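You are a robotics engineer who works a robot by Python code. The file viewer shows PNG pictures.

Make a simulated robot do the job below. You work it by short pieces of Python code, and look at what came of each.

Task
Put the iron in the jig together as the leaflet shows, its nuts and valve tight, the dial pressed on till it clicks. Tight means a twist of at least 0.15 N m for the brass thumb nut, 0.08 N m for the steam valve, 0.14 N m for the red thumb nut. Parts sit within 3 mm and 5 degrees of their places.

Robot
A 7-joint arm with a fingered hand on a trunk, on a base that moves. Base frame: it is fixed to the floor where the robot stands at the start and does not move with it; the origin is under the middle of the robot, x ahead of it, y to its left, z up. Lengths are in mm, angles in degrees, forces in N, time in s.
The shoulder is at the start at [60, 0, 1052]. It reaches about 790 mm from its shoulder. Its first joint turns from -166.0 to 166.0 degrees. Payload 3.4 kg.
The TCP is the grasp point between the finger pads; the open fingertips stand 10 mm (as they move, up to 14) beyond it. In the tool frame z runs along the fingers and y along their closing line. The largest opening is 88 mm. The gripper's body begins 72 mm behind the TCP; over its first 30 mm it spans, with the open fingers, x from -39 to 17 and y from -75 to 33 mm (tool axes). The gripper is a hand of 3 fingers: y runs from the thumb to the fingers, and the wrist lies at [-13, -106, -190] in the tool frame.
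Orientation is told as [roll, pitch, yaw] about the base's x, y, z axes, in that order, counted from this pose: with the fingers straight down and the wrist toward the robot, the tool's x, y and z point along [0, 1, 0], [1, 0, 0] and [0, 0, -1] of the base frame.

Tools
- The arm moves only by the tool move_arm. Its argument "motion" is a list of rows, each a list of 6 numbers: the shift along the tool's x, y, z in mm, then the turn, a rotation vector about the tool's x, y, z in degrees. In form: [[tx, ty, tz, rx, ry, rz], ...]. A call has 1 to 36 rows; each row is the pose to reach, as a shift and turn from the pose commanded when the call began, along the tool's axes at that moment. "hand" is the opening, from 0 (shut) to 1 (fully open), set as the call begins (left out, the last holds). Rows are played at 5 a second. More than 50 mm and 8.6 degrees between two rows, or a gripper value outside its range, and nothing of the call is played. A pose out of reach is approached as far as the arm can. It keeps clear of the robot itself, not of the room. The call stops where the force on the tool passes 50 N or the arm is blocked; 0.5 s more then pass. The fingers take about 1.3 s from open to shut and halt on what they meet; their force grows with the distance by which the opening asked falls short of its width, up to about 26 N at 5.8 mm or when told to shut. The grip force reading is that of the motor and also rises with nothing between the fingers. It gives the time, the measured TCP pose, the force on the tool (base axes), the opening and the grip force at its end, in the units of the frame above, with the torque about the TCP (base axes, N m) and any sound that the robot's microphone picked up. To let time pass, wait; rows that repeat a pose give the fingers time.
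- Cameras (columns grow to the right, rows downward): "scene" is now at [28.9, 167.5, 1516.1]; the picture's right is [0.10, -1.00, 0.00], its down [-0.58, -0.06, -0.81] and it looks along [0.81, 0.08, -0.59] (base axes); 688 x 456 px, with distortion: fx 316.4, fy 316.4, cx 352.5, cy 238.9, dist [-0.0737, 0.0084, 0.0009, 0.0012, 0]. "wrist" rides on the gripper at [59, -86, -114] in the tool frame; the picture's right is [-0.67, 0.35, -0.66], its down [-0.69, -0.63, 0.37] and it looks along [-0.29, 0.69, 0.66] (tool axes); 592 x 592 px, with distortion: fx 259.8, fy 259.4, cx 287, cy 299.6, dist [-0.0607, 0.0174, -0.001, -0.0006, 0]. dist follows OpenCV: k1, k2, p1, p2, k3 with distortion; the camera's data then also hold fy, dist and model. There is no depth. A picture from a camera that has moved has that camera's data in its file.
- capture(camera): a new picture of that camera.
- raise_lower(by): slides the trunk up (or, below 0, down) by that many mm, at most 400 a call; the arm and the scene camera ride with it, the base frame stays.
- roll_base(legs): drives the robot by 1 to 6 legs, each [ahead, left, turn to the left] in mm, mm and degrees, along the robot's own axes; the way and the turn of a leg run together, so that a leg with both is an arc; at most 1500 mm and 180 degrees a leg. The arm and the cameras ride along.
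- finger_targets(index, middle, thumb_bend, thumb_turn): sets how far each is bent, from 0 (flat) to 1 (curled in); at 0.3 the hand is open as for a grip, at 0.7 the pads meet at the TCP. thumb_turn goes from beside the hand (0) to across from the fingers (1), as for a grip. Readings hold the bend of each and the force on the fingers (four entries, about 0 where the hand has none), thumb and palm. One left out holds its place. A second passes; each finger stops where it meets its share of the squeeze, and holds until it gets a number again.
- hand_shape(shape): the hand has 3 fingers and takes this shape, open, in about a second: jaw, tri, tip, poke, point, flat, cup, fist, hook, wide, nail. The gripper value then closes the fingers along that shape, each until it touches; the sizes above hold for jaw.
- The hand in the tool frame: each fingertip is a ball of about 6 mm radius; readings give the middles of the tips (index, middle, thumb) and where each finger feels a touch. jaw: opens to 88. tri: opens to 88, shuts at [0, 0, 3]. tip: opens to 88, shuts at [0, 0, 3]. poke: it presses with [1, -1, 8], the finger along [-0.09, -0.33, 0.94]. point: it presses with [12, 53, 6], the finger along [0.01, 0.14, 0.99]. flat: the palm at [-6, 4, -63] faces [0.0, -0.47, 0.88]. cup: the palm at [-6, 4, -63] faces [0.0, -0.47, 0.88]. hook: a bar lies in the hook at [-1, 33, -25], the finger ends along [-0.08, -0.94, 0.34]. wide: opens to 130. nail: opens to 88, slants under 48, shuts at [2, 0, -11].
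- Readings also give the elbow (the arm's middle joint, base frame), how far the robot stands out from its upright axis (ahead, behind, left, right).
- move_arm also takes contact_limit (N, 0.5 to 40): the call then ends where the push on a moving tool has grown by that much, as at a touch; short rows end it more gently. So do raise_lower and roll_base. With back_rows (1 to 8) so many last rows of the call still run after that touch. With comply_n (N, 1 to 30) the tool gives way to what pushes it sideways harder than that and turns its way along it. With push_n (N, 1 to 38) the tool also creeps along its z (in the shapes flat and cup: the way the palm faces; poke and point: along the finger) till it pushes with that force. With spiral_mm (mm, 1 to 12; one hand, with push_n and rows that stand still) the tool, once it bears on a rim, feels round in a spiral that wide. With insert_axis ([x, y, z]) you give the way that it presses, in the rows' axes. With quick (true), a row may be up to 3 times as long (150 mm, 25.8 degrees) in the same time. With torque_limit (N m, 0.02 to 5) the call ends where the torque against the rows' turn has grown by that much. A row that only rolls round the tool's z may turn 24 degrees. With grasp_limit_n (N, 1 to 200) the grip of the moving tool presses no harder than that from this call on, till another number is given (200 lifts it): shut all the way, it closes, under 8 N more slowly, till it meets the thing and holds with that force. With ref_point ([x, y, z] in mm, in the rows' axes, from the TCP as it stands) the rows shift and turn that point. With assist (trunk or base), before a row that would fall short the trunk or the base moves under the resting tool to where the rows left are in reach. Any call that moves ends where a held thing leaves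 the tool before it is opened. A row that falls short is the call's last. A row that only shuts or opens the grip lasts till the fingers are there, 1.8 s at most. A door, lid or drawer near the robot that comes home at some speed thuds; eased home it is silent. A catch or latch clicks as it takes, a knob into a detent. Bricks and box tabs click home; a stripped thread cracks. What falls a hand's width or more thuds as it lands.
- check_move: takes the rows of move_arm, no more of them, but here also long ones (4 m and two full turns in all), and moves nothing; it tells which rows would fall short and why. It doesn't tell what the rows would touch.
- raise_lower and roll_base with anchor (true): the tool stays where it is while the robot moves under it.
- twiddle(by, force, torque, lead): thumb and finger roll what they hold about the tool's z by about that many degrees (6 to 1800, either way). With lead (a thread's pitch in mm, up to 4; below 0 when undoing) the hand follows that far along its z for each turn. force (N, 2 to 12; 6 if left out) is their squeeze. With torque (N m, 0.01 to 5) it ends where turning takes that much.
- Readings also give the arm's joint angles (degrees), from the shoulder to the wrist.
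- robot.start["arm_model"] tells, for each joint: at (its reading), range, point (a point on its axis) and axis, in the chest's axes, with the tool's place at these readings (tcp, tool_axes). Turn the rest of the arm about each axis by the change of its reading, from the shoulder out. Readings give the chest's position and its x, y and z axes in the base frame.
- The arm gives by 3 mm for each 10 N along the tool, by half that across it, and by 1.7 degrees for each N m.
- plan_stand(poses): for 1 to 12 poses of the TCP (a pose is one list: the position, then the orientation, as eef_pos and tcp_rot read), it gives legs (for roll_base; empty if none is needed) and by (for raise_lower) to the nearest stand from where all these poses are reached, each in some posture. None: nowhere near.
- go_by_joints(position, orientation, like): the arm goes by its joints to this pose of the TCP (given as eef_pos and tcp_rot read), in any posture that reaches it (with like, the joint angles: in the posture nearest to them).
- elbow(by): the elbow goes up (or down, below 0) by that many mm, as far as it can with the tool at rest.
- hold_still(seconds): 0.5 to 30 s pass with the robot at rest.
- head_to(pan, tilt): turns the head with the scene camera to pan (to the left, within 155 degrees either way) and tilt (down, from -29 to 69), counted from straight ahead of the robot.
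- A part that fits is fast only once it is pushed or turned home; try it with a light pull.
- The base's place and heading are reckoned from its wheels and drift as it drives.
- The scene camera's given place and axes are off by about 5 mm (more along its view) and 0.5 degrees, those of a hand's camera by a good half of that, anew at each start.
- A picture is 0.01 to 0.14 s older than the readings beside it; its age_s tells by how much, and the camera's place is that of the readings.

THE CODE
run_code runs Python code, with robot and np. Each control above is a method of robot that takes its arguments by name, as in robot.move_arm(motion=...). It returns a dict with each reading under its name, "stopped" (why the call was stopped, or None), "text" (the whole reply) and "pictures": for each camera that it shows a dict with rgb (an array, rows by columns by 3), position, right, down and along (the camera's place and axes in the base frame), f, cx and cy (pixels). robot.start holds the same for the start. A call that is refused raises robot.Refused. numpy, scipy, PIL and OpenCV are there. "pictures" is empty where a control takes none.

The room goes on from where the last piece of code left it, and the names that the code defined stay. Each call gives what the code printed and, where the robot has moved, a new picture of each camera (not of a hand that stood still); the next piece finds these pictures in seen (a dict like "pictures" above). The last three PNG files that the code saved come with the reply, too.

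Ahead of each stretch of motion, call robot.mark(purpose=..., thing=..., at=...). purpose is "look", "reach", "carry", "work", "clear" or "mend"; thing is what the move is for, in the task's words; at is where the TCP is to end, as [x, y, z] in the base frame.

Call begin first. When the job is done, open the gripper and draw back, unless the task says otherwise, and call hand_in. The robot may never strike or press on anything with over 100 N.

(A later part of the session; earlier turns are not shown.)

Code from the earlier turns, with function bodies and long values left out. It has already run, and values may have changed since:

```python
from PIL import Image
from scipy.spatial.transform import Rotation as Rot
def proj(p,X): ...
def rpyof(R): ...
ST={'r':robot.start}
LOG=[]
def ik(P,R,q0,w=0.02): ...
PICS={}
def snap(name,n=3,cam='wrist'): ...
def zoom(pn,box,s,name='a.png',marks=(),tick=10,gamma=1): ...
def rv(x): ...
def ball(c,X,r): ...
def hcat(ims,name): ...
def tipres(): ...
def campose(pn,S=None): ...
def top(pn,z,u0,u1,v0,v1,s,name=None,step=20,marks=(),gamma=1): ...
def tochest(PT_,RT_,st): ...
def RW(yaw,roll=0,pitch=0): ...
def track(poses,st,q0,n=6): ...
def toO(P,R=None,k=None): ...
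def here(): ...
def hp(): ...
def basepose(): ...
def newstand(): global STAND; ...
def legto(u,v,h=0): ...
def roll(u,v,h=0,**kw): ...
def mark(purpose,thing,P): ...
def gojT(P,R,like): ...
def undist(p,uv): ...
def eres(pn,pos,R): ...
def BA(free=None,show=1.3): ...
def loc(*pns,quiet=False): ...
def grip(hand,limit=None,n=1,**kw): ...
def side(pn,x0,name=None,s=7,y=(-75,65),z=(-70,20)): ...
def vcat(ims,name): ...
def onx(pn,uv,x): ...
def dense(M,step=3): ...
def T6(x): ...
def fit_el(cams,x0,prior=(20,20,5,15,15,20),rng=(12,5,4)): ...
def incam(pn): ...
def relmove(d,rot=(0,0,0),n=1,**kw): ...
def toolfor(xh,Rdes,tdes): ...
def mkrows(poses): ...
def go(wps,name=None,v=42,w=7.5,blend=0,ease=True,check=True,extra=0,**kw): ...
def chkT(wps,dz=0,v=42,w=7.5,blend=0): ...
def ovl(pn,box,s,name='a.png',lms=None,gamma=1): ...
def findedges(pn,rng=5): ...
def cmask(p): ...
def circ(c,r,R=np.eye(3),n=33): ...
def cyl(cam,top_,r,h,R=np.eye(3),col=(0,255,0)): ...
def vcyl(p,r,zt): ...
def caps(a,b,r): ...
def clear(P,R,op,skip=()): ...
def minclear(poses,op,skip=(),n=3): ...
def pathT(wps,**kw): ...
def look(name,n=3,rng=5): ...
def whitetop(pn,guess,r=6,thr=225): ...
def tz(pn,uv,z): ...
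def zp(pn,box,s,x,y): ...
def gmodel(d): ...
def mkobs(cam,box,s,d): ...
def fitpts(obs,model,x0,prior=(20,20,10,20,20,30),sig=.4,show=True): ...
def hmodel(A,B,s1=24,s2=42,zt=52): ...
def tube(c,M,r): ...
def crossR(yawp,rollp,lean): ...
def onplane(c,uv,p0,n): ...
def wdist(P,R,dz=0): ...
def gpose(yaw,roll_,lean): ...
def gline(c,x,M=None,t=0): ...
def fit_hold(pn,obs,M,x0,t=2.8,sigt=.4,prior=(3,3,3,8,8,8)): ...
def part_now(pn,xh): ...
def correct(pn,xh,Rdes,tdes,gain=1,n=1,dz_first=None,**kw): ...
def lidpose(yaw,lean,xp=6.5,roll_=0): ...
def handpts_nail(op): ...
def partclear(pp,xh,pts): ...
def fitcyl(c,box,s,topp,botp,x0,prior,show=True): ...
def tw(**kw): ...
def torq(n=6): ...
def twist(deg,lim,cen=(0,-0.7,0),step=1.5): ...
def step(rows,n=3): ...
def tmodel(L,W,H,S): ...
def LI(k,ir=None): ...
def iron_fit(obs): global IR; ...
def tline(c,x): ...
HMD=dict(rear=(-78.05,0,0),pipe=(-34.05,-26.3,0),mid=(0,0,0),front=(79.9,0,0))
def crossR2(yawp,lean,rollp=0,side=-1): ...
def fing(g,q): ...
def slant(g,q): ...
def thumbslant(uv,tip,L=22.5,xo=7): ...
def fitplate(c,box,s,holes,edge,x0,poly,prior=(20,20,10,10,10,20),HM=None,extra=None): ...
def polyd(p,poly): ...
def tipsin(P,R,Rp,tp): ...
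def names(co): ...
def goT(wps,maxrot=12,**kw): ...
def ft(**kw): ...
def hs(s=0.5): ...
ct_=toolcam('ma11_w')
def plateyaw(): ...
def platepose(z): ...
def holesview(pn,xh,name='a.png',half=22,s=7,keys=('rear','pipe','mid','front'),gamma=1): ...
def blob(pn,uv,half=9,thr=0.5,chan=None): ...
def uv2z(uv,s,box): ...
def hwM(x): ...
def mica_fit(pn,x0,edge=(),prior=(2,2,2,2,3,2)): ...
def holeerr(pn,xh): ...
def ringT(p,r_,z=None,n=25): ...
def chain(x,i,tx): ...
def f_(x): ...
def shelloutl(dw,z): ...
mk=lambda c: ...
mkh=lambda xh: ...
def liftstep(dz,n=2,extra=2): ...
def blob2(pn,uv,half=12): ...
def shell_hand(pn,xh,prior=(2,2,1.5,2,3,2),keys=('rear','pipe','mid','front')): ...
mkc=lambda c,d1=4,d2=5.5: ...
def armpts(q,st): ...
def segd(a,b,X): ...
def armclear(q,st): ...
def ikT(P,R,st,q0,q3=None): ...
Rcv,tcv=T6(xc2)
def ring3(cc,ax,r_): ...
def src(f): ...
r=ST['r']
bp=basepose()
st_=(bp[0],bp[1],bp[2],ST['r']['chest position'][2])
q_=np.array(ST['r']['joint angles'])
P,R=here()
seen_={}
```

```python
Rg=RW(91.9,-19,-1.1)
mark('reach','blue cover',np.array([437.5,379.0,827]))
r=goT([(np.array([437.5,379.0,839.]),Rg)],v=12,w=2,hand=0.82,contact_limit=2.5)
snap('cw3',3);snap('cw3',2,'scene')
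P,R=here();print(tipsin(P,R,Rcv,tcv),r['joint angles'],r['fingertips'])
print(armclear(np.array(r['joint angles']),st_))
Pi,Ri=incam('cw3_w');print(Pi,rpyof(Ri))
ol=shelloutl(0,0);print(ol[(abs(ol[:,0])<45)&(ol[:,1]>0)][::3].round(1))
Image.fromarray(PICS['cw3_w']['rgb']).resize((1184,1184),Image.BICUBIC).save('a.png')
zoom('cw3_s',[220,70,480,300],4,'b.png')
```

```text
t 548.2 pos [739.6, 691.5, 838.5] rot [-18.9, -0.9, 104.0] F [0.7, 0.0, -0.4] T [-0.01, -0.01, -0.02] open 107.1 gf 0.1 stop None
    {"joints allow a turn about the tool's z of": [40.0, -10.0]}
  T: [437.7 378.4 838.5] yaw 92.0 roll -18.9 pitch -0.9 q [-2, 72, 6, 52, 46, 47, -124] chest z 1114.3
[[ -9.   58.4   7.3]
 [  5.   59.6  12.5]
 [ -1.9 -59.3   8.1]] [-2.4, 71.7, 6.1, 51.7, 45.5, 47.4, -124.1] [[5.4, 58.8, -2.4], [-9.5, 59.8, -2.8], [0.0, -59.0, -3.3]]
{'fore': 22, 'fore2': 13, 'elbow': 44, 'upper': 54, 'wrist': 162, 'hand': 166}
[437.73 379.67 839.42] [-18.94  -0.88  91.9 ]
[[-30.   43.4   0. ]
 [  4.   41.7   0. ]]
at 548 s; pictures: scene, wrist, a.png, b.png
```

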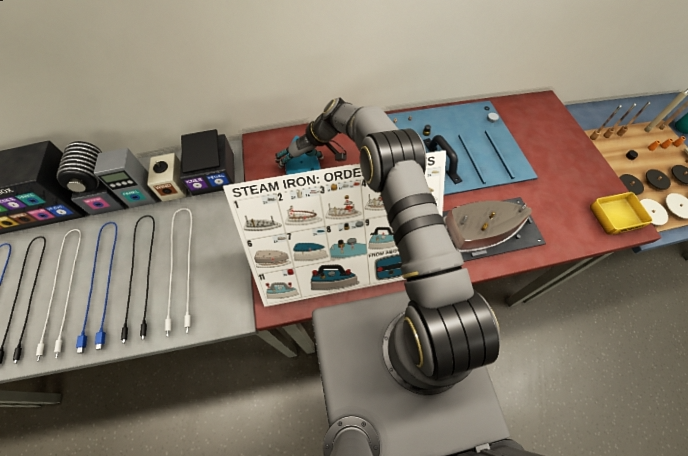

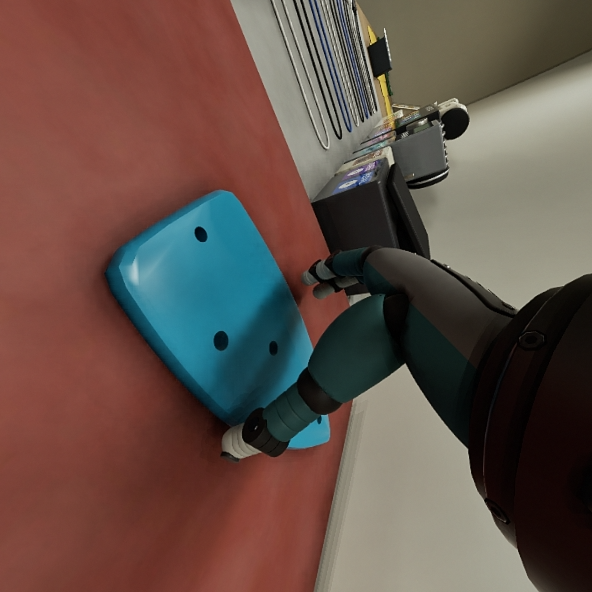

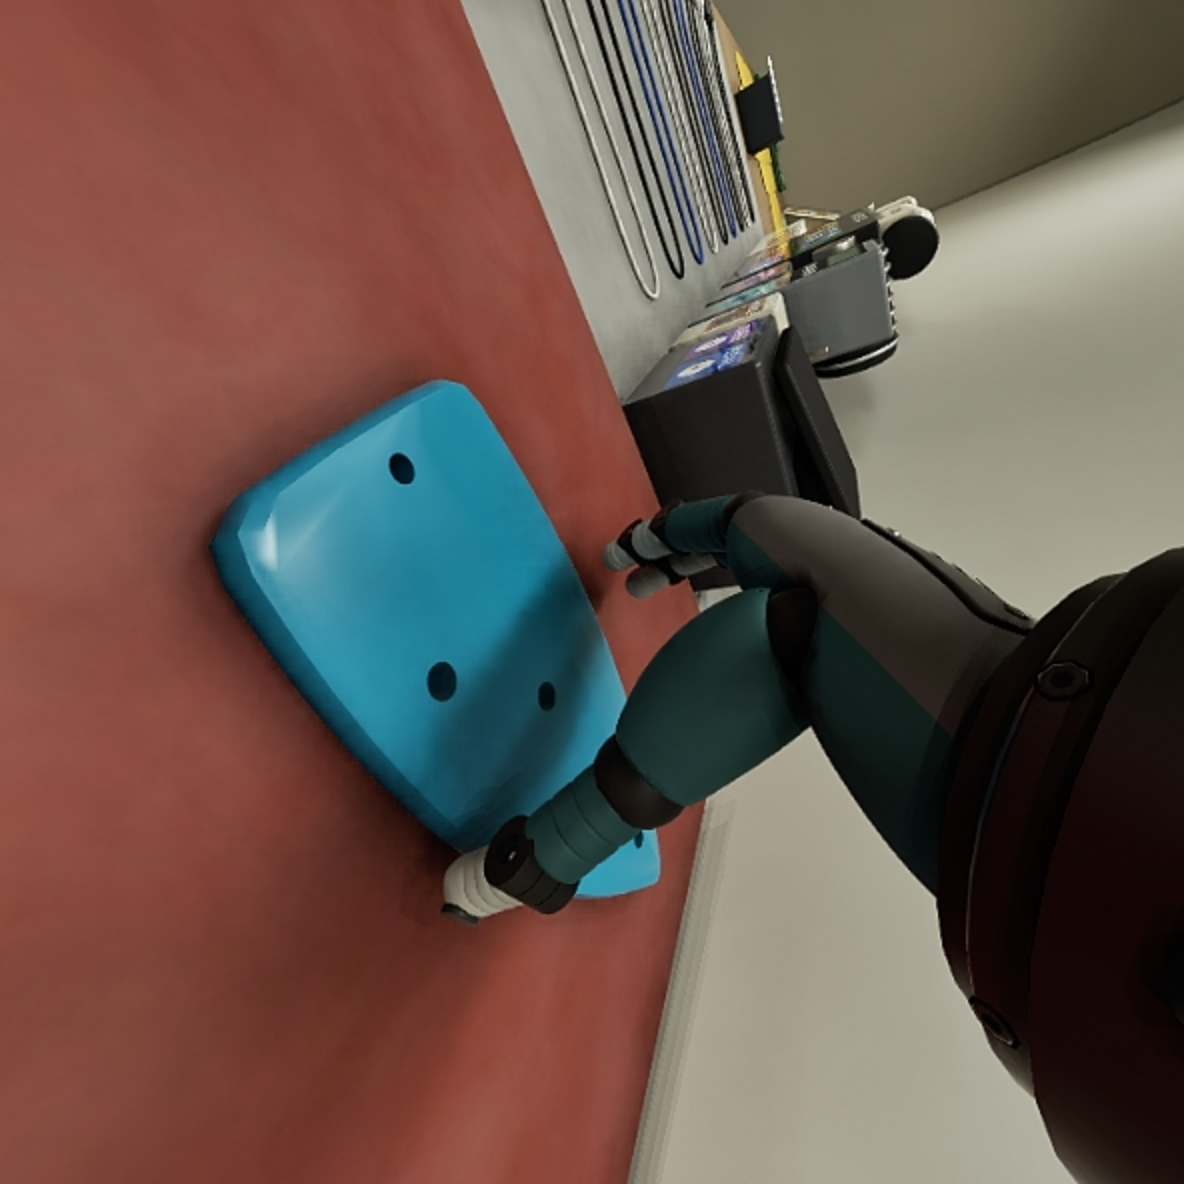

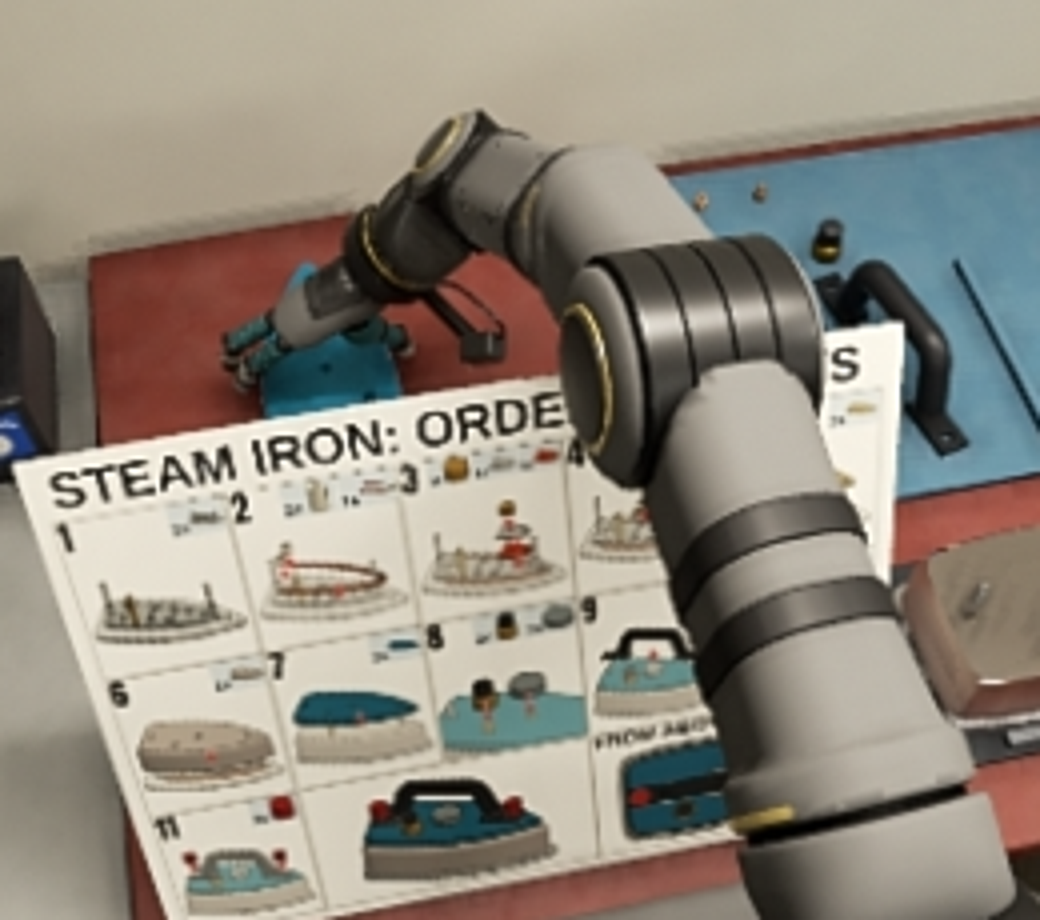

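```python
Pi,Ri=incam('cw3_w')
Rh=Ri.T@Rcv;th=Ri.T@(tcv-Pi)
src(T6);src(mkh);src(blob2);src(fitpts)
xcv=np.r_[th,Rot.from_matrix(Rh).as_euler('xyz',degrees=True)]
print(xcv,np.allclose(T6(xcv)[0],Rh))
for k in HMD: print(k,proj(ct_,Rh@np.array(HMD[k],float)+th)[0].round(1))
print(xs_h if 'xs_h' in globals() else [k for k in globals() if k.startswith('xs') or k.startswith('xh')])
```

```text
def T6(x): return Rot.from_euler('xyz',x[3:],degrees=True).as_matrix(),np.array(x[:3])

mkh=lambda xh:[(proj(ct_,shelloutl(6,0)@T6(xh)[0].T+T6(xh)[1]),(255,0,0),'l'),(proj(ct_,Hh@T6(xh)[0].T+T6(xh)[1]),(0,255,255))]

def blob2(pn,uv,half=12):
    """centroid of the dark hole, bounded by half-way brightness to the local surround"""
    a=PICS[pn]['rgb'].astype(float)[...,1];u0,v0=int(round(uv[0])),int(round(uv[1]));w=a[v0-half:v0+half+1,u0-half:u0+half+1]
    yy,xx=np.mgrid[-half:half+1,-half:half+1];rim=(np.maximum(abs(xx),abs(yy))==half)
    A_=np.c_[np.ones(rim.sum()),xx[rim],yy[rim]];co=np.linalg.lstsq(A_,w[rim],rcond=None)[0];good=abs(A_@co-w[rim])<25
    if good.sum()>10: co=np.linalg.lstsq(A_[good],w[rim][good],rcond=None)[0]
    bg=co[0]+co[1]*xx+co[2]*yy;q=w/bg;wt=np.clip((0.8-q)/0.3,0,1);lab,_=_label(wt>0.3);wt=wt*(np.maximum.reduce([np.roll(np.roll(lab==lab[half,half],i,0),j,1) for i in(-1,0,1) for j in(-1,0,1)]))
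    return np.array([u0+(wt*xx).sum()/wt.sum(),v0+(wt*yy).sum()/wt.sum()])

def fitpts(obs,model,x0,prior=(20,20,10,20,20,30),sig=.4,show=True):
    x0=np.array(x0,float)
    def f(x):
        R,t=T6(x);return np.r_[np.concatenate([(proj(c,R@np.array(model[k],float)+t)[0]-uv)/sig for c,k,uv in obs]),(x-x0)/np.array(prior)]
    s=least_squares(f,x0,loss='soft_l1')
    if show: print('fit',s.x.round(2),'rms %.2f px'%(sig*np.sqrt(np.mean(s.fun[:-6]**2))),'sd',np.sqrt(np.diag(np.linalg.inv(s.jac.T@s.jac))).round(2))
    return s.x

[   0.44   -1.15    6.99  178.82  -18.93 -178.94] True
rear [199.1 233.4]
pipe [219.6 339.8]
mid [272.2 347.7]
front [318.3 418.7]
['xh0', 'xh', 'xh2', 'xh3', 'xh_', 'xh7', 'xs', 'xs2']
at 548 s; pictures: none, as the robot has not moved
```

```python
def cover_hand(pn,xh,prior=(2,2,1.5,2,3,2),keys=('rear','pipe','mid','front'),cam=None):
    Rh,th=T6(xh);ob=[];from scipy.ndimage import uniform_filter as uf
    cam=ct_ if cam is None else cam
    for k in keys:
        uv=proj(cam,Rh@np.array(HMD[k],float)+th)[0]
        a=PICS[pn]['rgb'].astype(float).sum(2);u0,v0=int(round(uv[0])),int(round(uv[1]));h_={'rear':13,'pipe':14,'mid':11,'front':7}[k]
        w=a[v0-h_:v0+h_+1,u0-h_:u0+h_+1];s_=uf(w,3);s_[:3]=s_[-3:]=1e9;s_[:,:3]=s_[:,-3:]=1e9;i,j=np.unravel_index(s_.argmin(),s_.shape)
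        uv=np.array([u0-h_+j,v0-h_+i],float)
        for it in range(3): uv=blob2(pn,uv,h_)
        ob.append((cam,k,uv))
    x=fitpts(ob,HMD,xh,prior=prior);print('   ',[o[2].round(1).tolist() for o in ob]);return x,ob
x1,ob=cover_hand('cw3_w',xcv,prior=(3,3,1,0.5,0.5,2),keys=('rear','pipe','mid'))
Rh,th=T6(x1)
print('tips in cover',np.array([Rh.T@(np.array(t)-th) for t in ST['r']['fingertips']]).round(1))
zoom('cw3_w',[90,180,350,470],4,'a.png',mkh(x1),gamma=.8)
```

```text
fit [  -0.06   -0.99    6.91  178.97  -19.02 -178.99] rms 0.10 px sd [0.17 0.36 0.41 0.46 0.34 0.34]
    [[200.4, 233.9], [220.5, 340.4], [273.0, 347.8]]
tips in cover [[ -9.2  59.5   7.8]
 [  4.8  60.7  13. ]
 [ -2.4 -58.2   8.9]]
at 548 s; pictures: a.png
```

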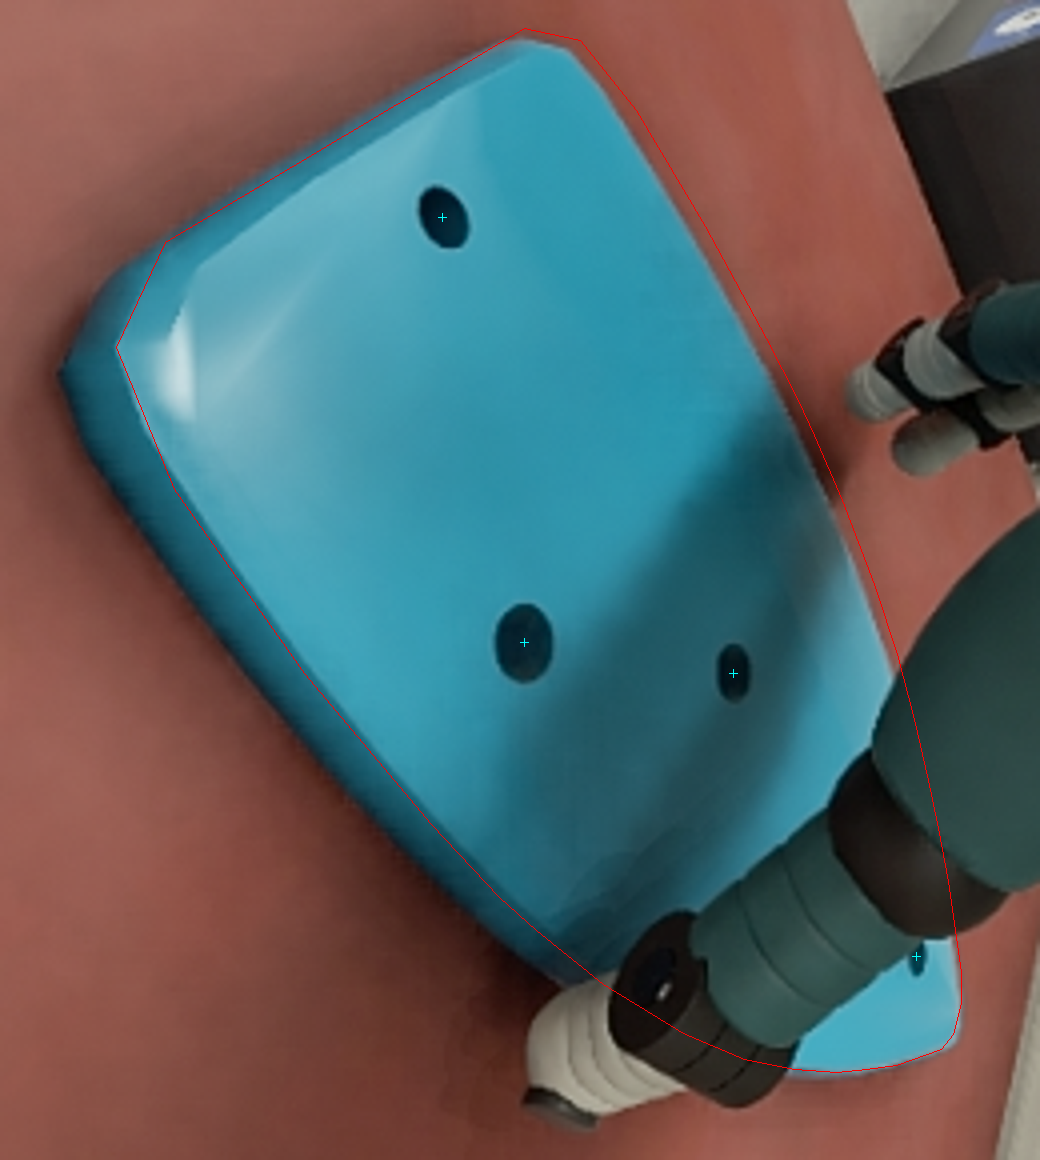

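```python
r=relmove([0,-0.5,-13.5],n=6,contact_limit=2.0)
print(r['fingertips'],r['finger forces'],r.get('touch'))
snap('cw4',3);snap('cw4',2,'scene')
P,R=here();print(tipsin(P,R,Rcv,tcv))
x2,ob=cover_hand('cw4_w',np.r_[x1[:3]+R.T@[0,0.5,11.5],x1[3:]],prior=(3,3,2,0.5,0.5,2),keys=('rear','pipe','mid'))
Rh,th=T6(x2)
print('tips in cover',np.array([Rh.T@(np.array(t)-th) for t in ST['r']['fingertips']]).round(1))
zoom('cw4_w',[90,160,370,470],4,'a.png',mkh(x2),gamma=.8)
zoom('cw4_s',[220,70,480,300],4,'b.png')
```

```text
t 549.9 pos [740.1, 689.8, 825.8] rot [-18.9, -0.9, 103.9] F [-0.7, -0.3, 0.2] T [0.0, 0.0, -0.01] open 107.1 gf 0.0 stop None
    {"joints allow a turn about the tool's z of": [40.0, -10.0]}
  T: [437.8 376.6 825.8] yaw 91.9 roll -18.9 pitch -0.9 q [-2, 74, 6, 50, 45, 47, -124] chest z 1114.3
[[5.4, 58.8, -2.4], [-9.5, 59.8, -2.8], [0.0, -59.0, -3.3]] [0.0, 0.0, 0.0, 0.1, 0.0, 0.0] None
[[ -8.8  56.6  -5.4]
 [  5.2  57.8  -0.2]
 [ -1.9 -61.1  -4.6]]
fit [  -3.27    0.47   -5.95  179.09  -19.04 -179.05] rms 0.07 px sd [0.17 0.35 0.38 0.44 0.3  0.33]
    [[220.2, 222.5], [241.1, 335.4], [291.4, 344.3]]
tips in cover [[ -8.   58.3  -5.6]
 [  6.   59.4  -0.3]
 [ -1.3 -59.5  -4.2]]
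at 550 s; pictures: scene, wrist, a.png, b.png
```

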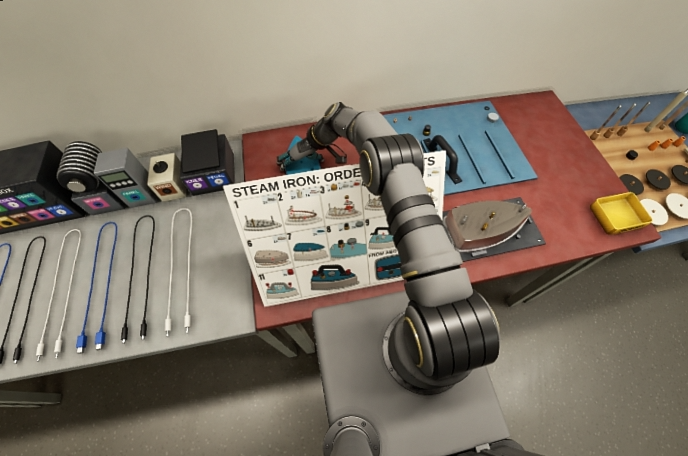

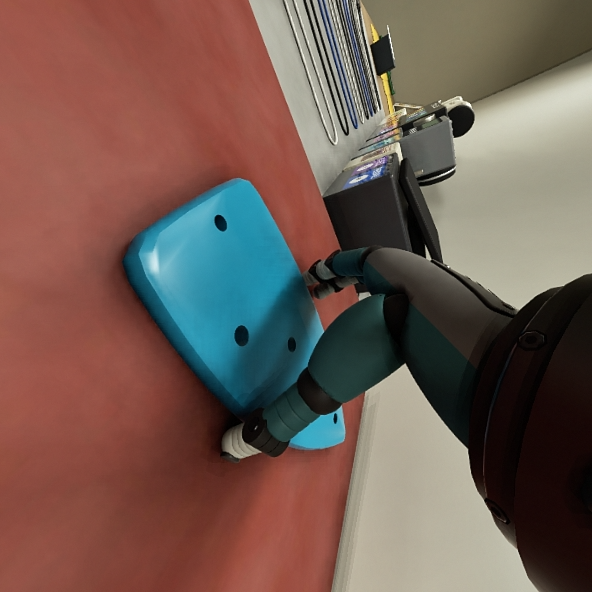

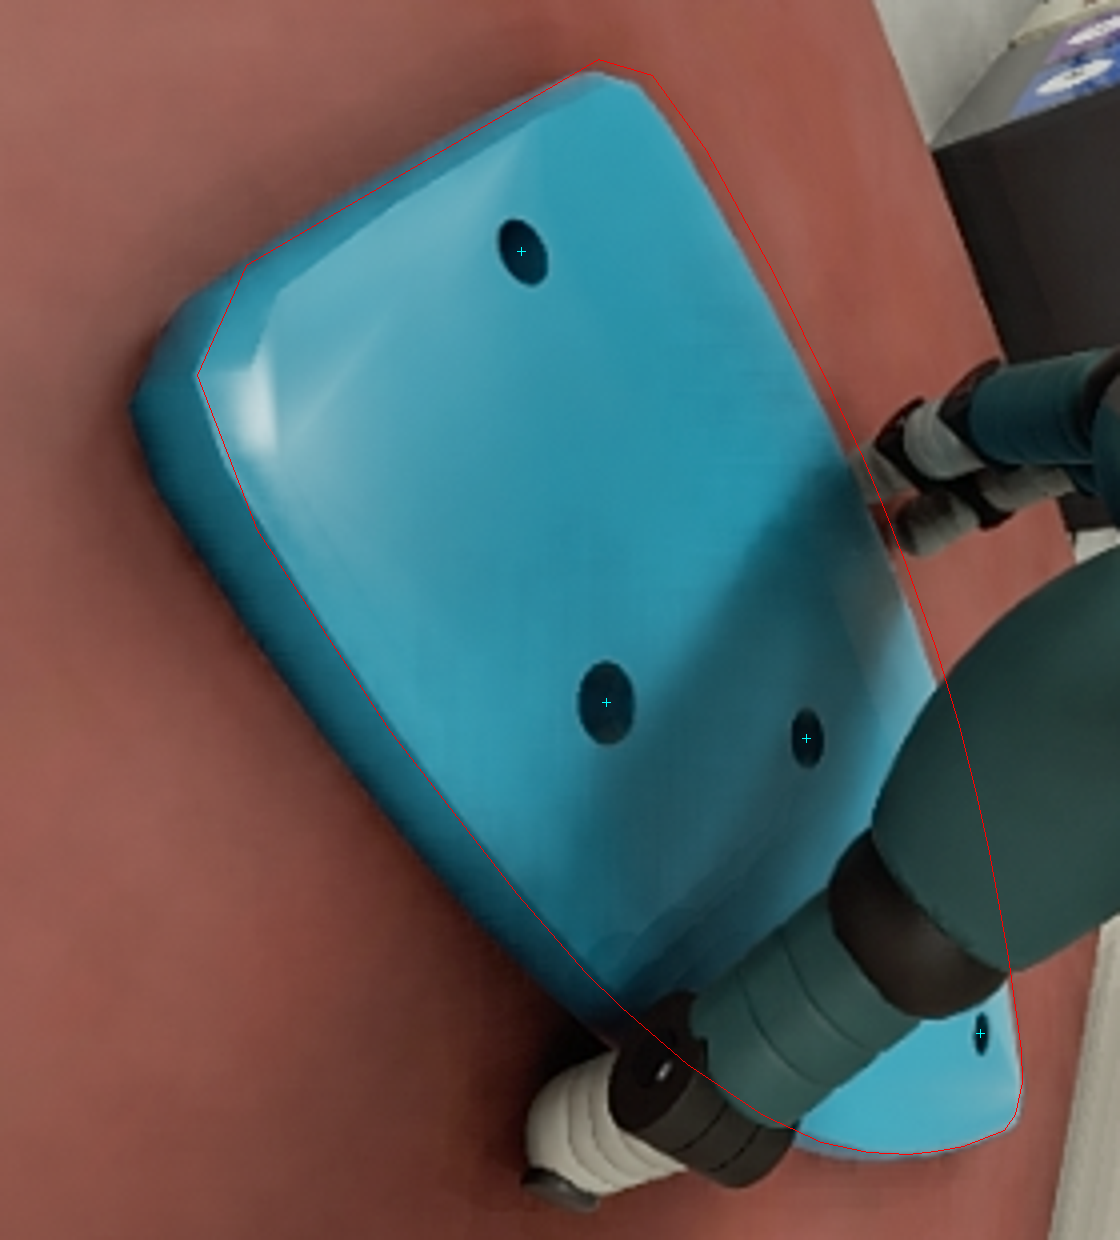

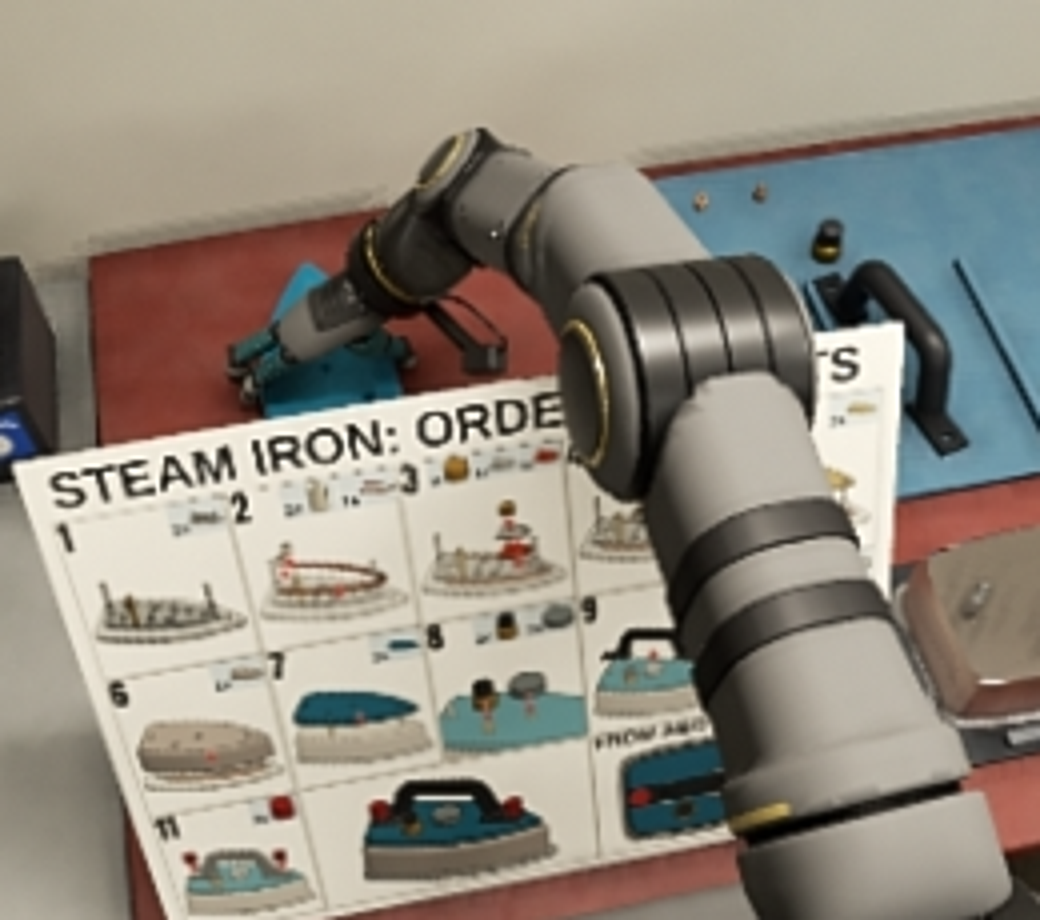

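```python
r=grip(0.66,13,n=1)
print(r.get('touch'),r['bend'])
snap('cw5',3)
P,R=here();hp()
x3,ob=cover_hand('cw5_w',x2,prior=(3,3,2,1,1,2),keys=('rear','pipe','mid','front'))
Rh,th=T6(x3)
print('tips in cover',np.array([Rh.T@(np.array(t)-th) for t in ST['r']['fingertips']]).round(1))
zoom('cw5_w',[90,160,370,470],4,'a.png',mkh(x3),gamma=.8)
```

```text
t 551.2 pos [739.4, 690.4, 826.5] rot [-19.0, -0.7, 103.8] F [-0.8, -0.6, 1.7] T [-0.13, -0.06, -0.03] open 96.9 gf 13.2 stop None
    {'mean force': [-0.48, 0.03, 1.72], 'touch': [[5.8, 49.5, -6.3], [-7.9, 46.1, 0.5], [0.9, -50.0, -4.0]], "joints allow a turn about the tool's z of": [40.0, -10.0]}
  tips [[4.8, 53.1, -0.1], [-9.3, 50.7, 1.0], [-0.7, -51.6, 0.2]] ff [7.8, 1.2, 0.0, 0.0, 10.5, 0.1]
[[5.8, 49.5, -6.3], [-7.9, 46.1, 0.5], [0.9, -50.0, -4.0]] [0.29, 0.29, 0.38, 0.98]
  T: [437.2 377.4 826.5] yaw 91.8 roll -19.0 pitch -0.7 q [-2, 74, 6, 50, 45, 47, -124] chest z 1114.3
fit [  -3.34    0.1    -5.49  179.61  -19.1  -179.86] rms 0.11 px sd [0.16 0.29 0.33 0.61 0.19 0.19]
    [[218.3, 224.6], [240.1, 337.7], [290.5, 344.9], [334.5, 417.3]]
tips in cover [[ -6.   53.   -7.4]
 [  7.6  50.6  -3.9]
 [ -0.5 -51.7  -6.5]]
at 551 s; pictures: scene, wrist, a.png
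```

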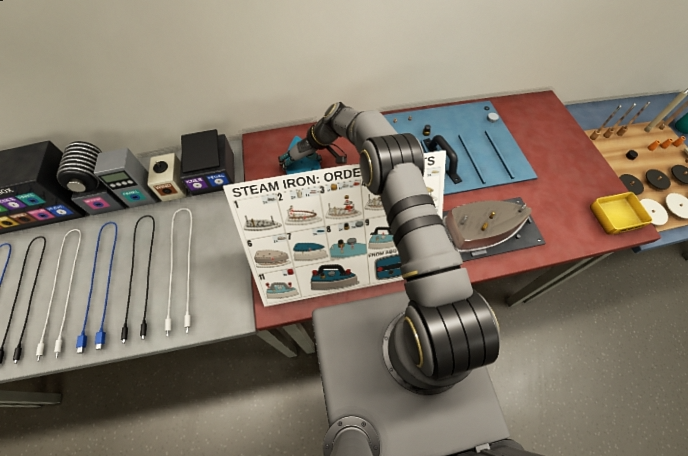

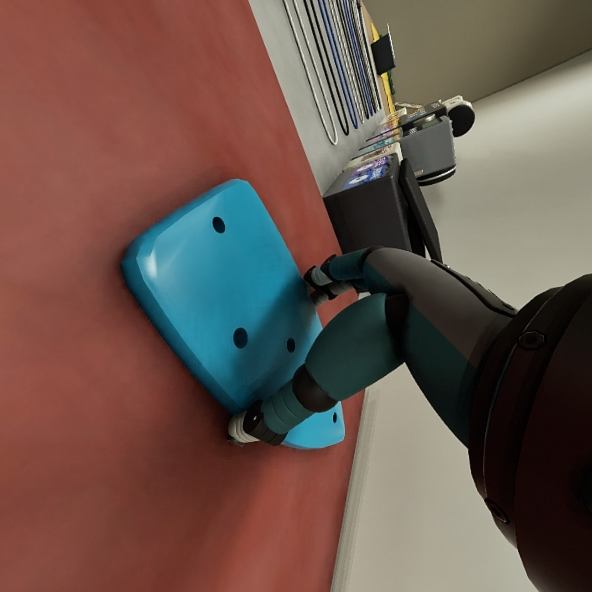

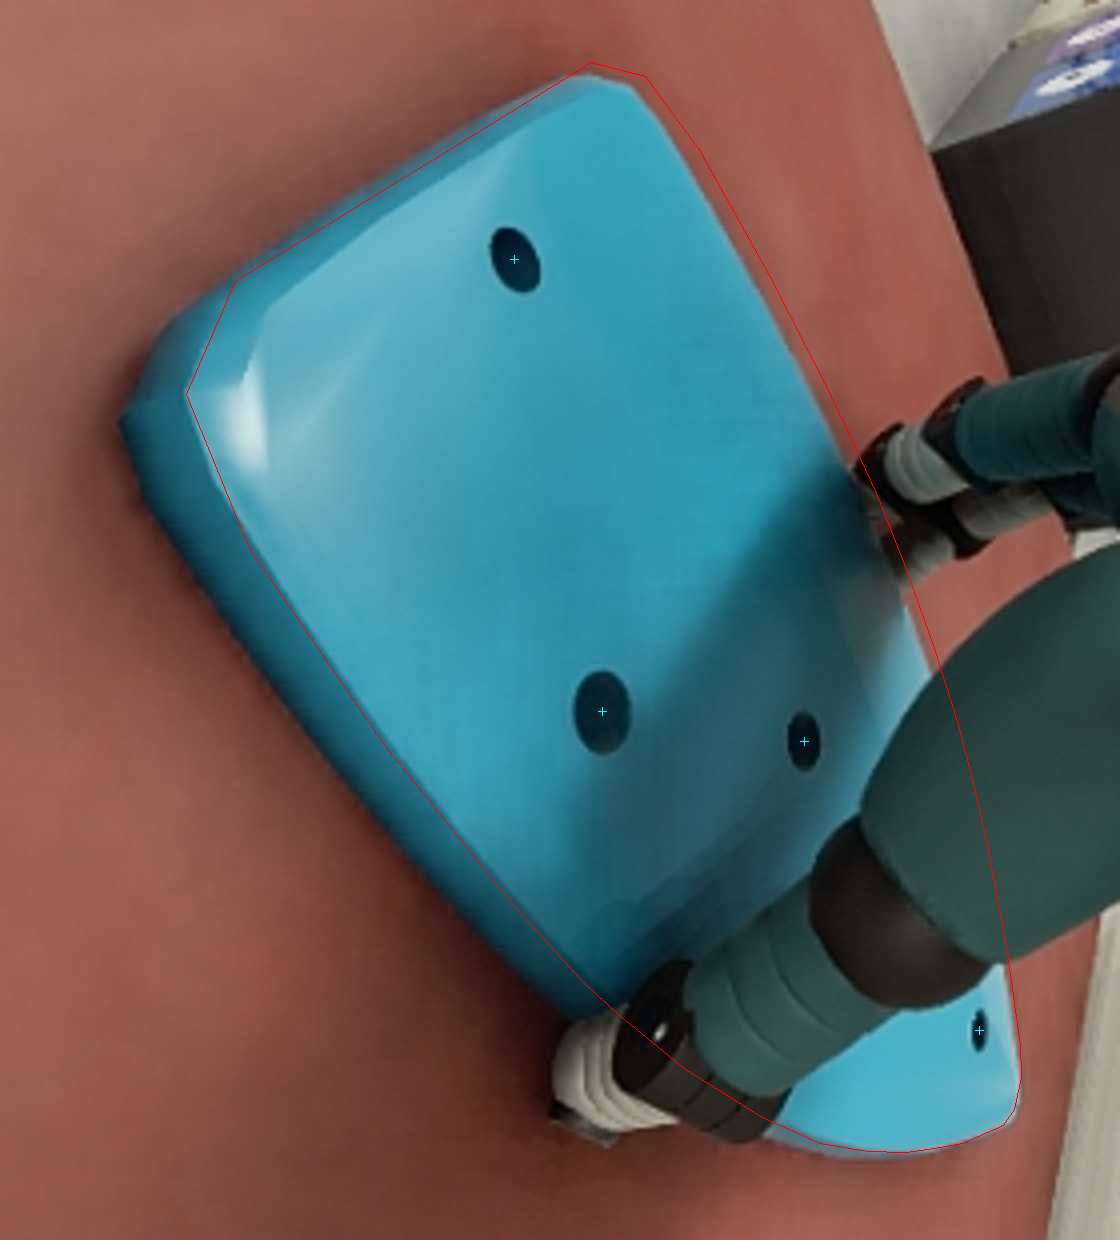

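```python
mark('carry','blue cover',np.array([125.,-53.,900.]))
r=liftstep(7,n=3,extra=2)
snap('cw6',3);hp()
x4,ob=cover_hand('cw6_w',x3,prior=(3,3,3,3,4,2),keys=('rear','pipe','mid','front'))
Rh,th=T6(x4)
print('tips in cover',np.array([Rh.T@(np.array(t)-th) for t in ST['r']['fingertips']]).round(1))
part_now('cw6_w',x4)
zoom('cw6_w',[90,160,370,470],4,'a.png',mkh(x4),gamma=.8)
```

```text
z 832.6 meanF [0.32, 0.12, -0.88] T [-0.01, 0.03, -0.03] touch [[6.5, 49.4, -8.2], None, [1.6, -46.3, -6.4]] tips [[5.0, 54.7, -1.3], [-9.1, 52.0, 0.8], [1.0, -51.4, -0.4]] [3.2, 0.1, 0.0, 0.0, 3.4, 0.0] None
  T: [438.3 377.4 832.6] yaw 91.8 roll -19.0 pitch -0.9 q [-2, 73, 6, 51, 45, 47, -124] chest z 1114.3
fit [  -2.27    0.49   -4.87  180.32  -19.99 -179.12] rms 0.10 px sd [0.16 0.28 0.34 0.69 0.19 0.19]
    [[219.3, 221.5], [238.4, 334.7], [288.8, 343.6], [331.3, 417.1]]
tips in cover [[ -6.4  54.1  -6.4]
 [  7.6  51.6  -3.6]
 [ -0.8 -52.   -4.8]]
  part at [439.18 378.3  837.74] rpy [1.47 1.01 1.04]
at 553 s; pictures: scene, wrist, a.png
```

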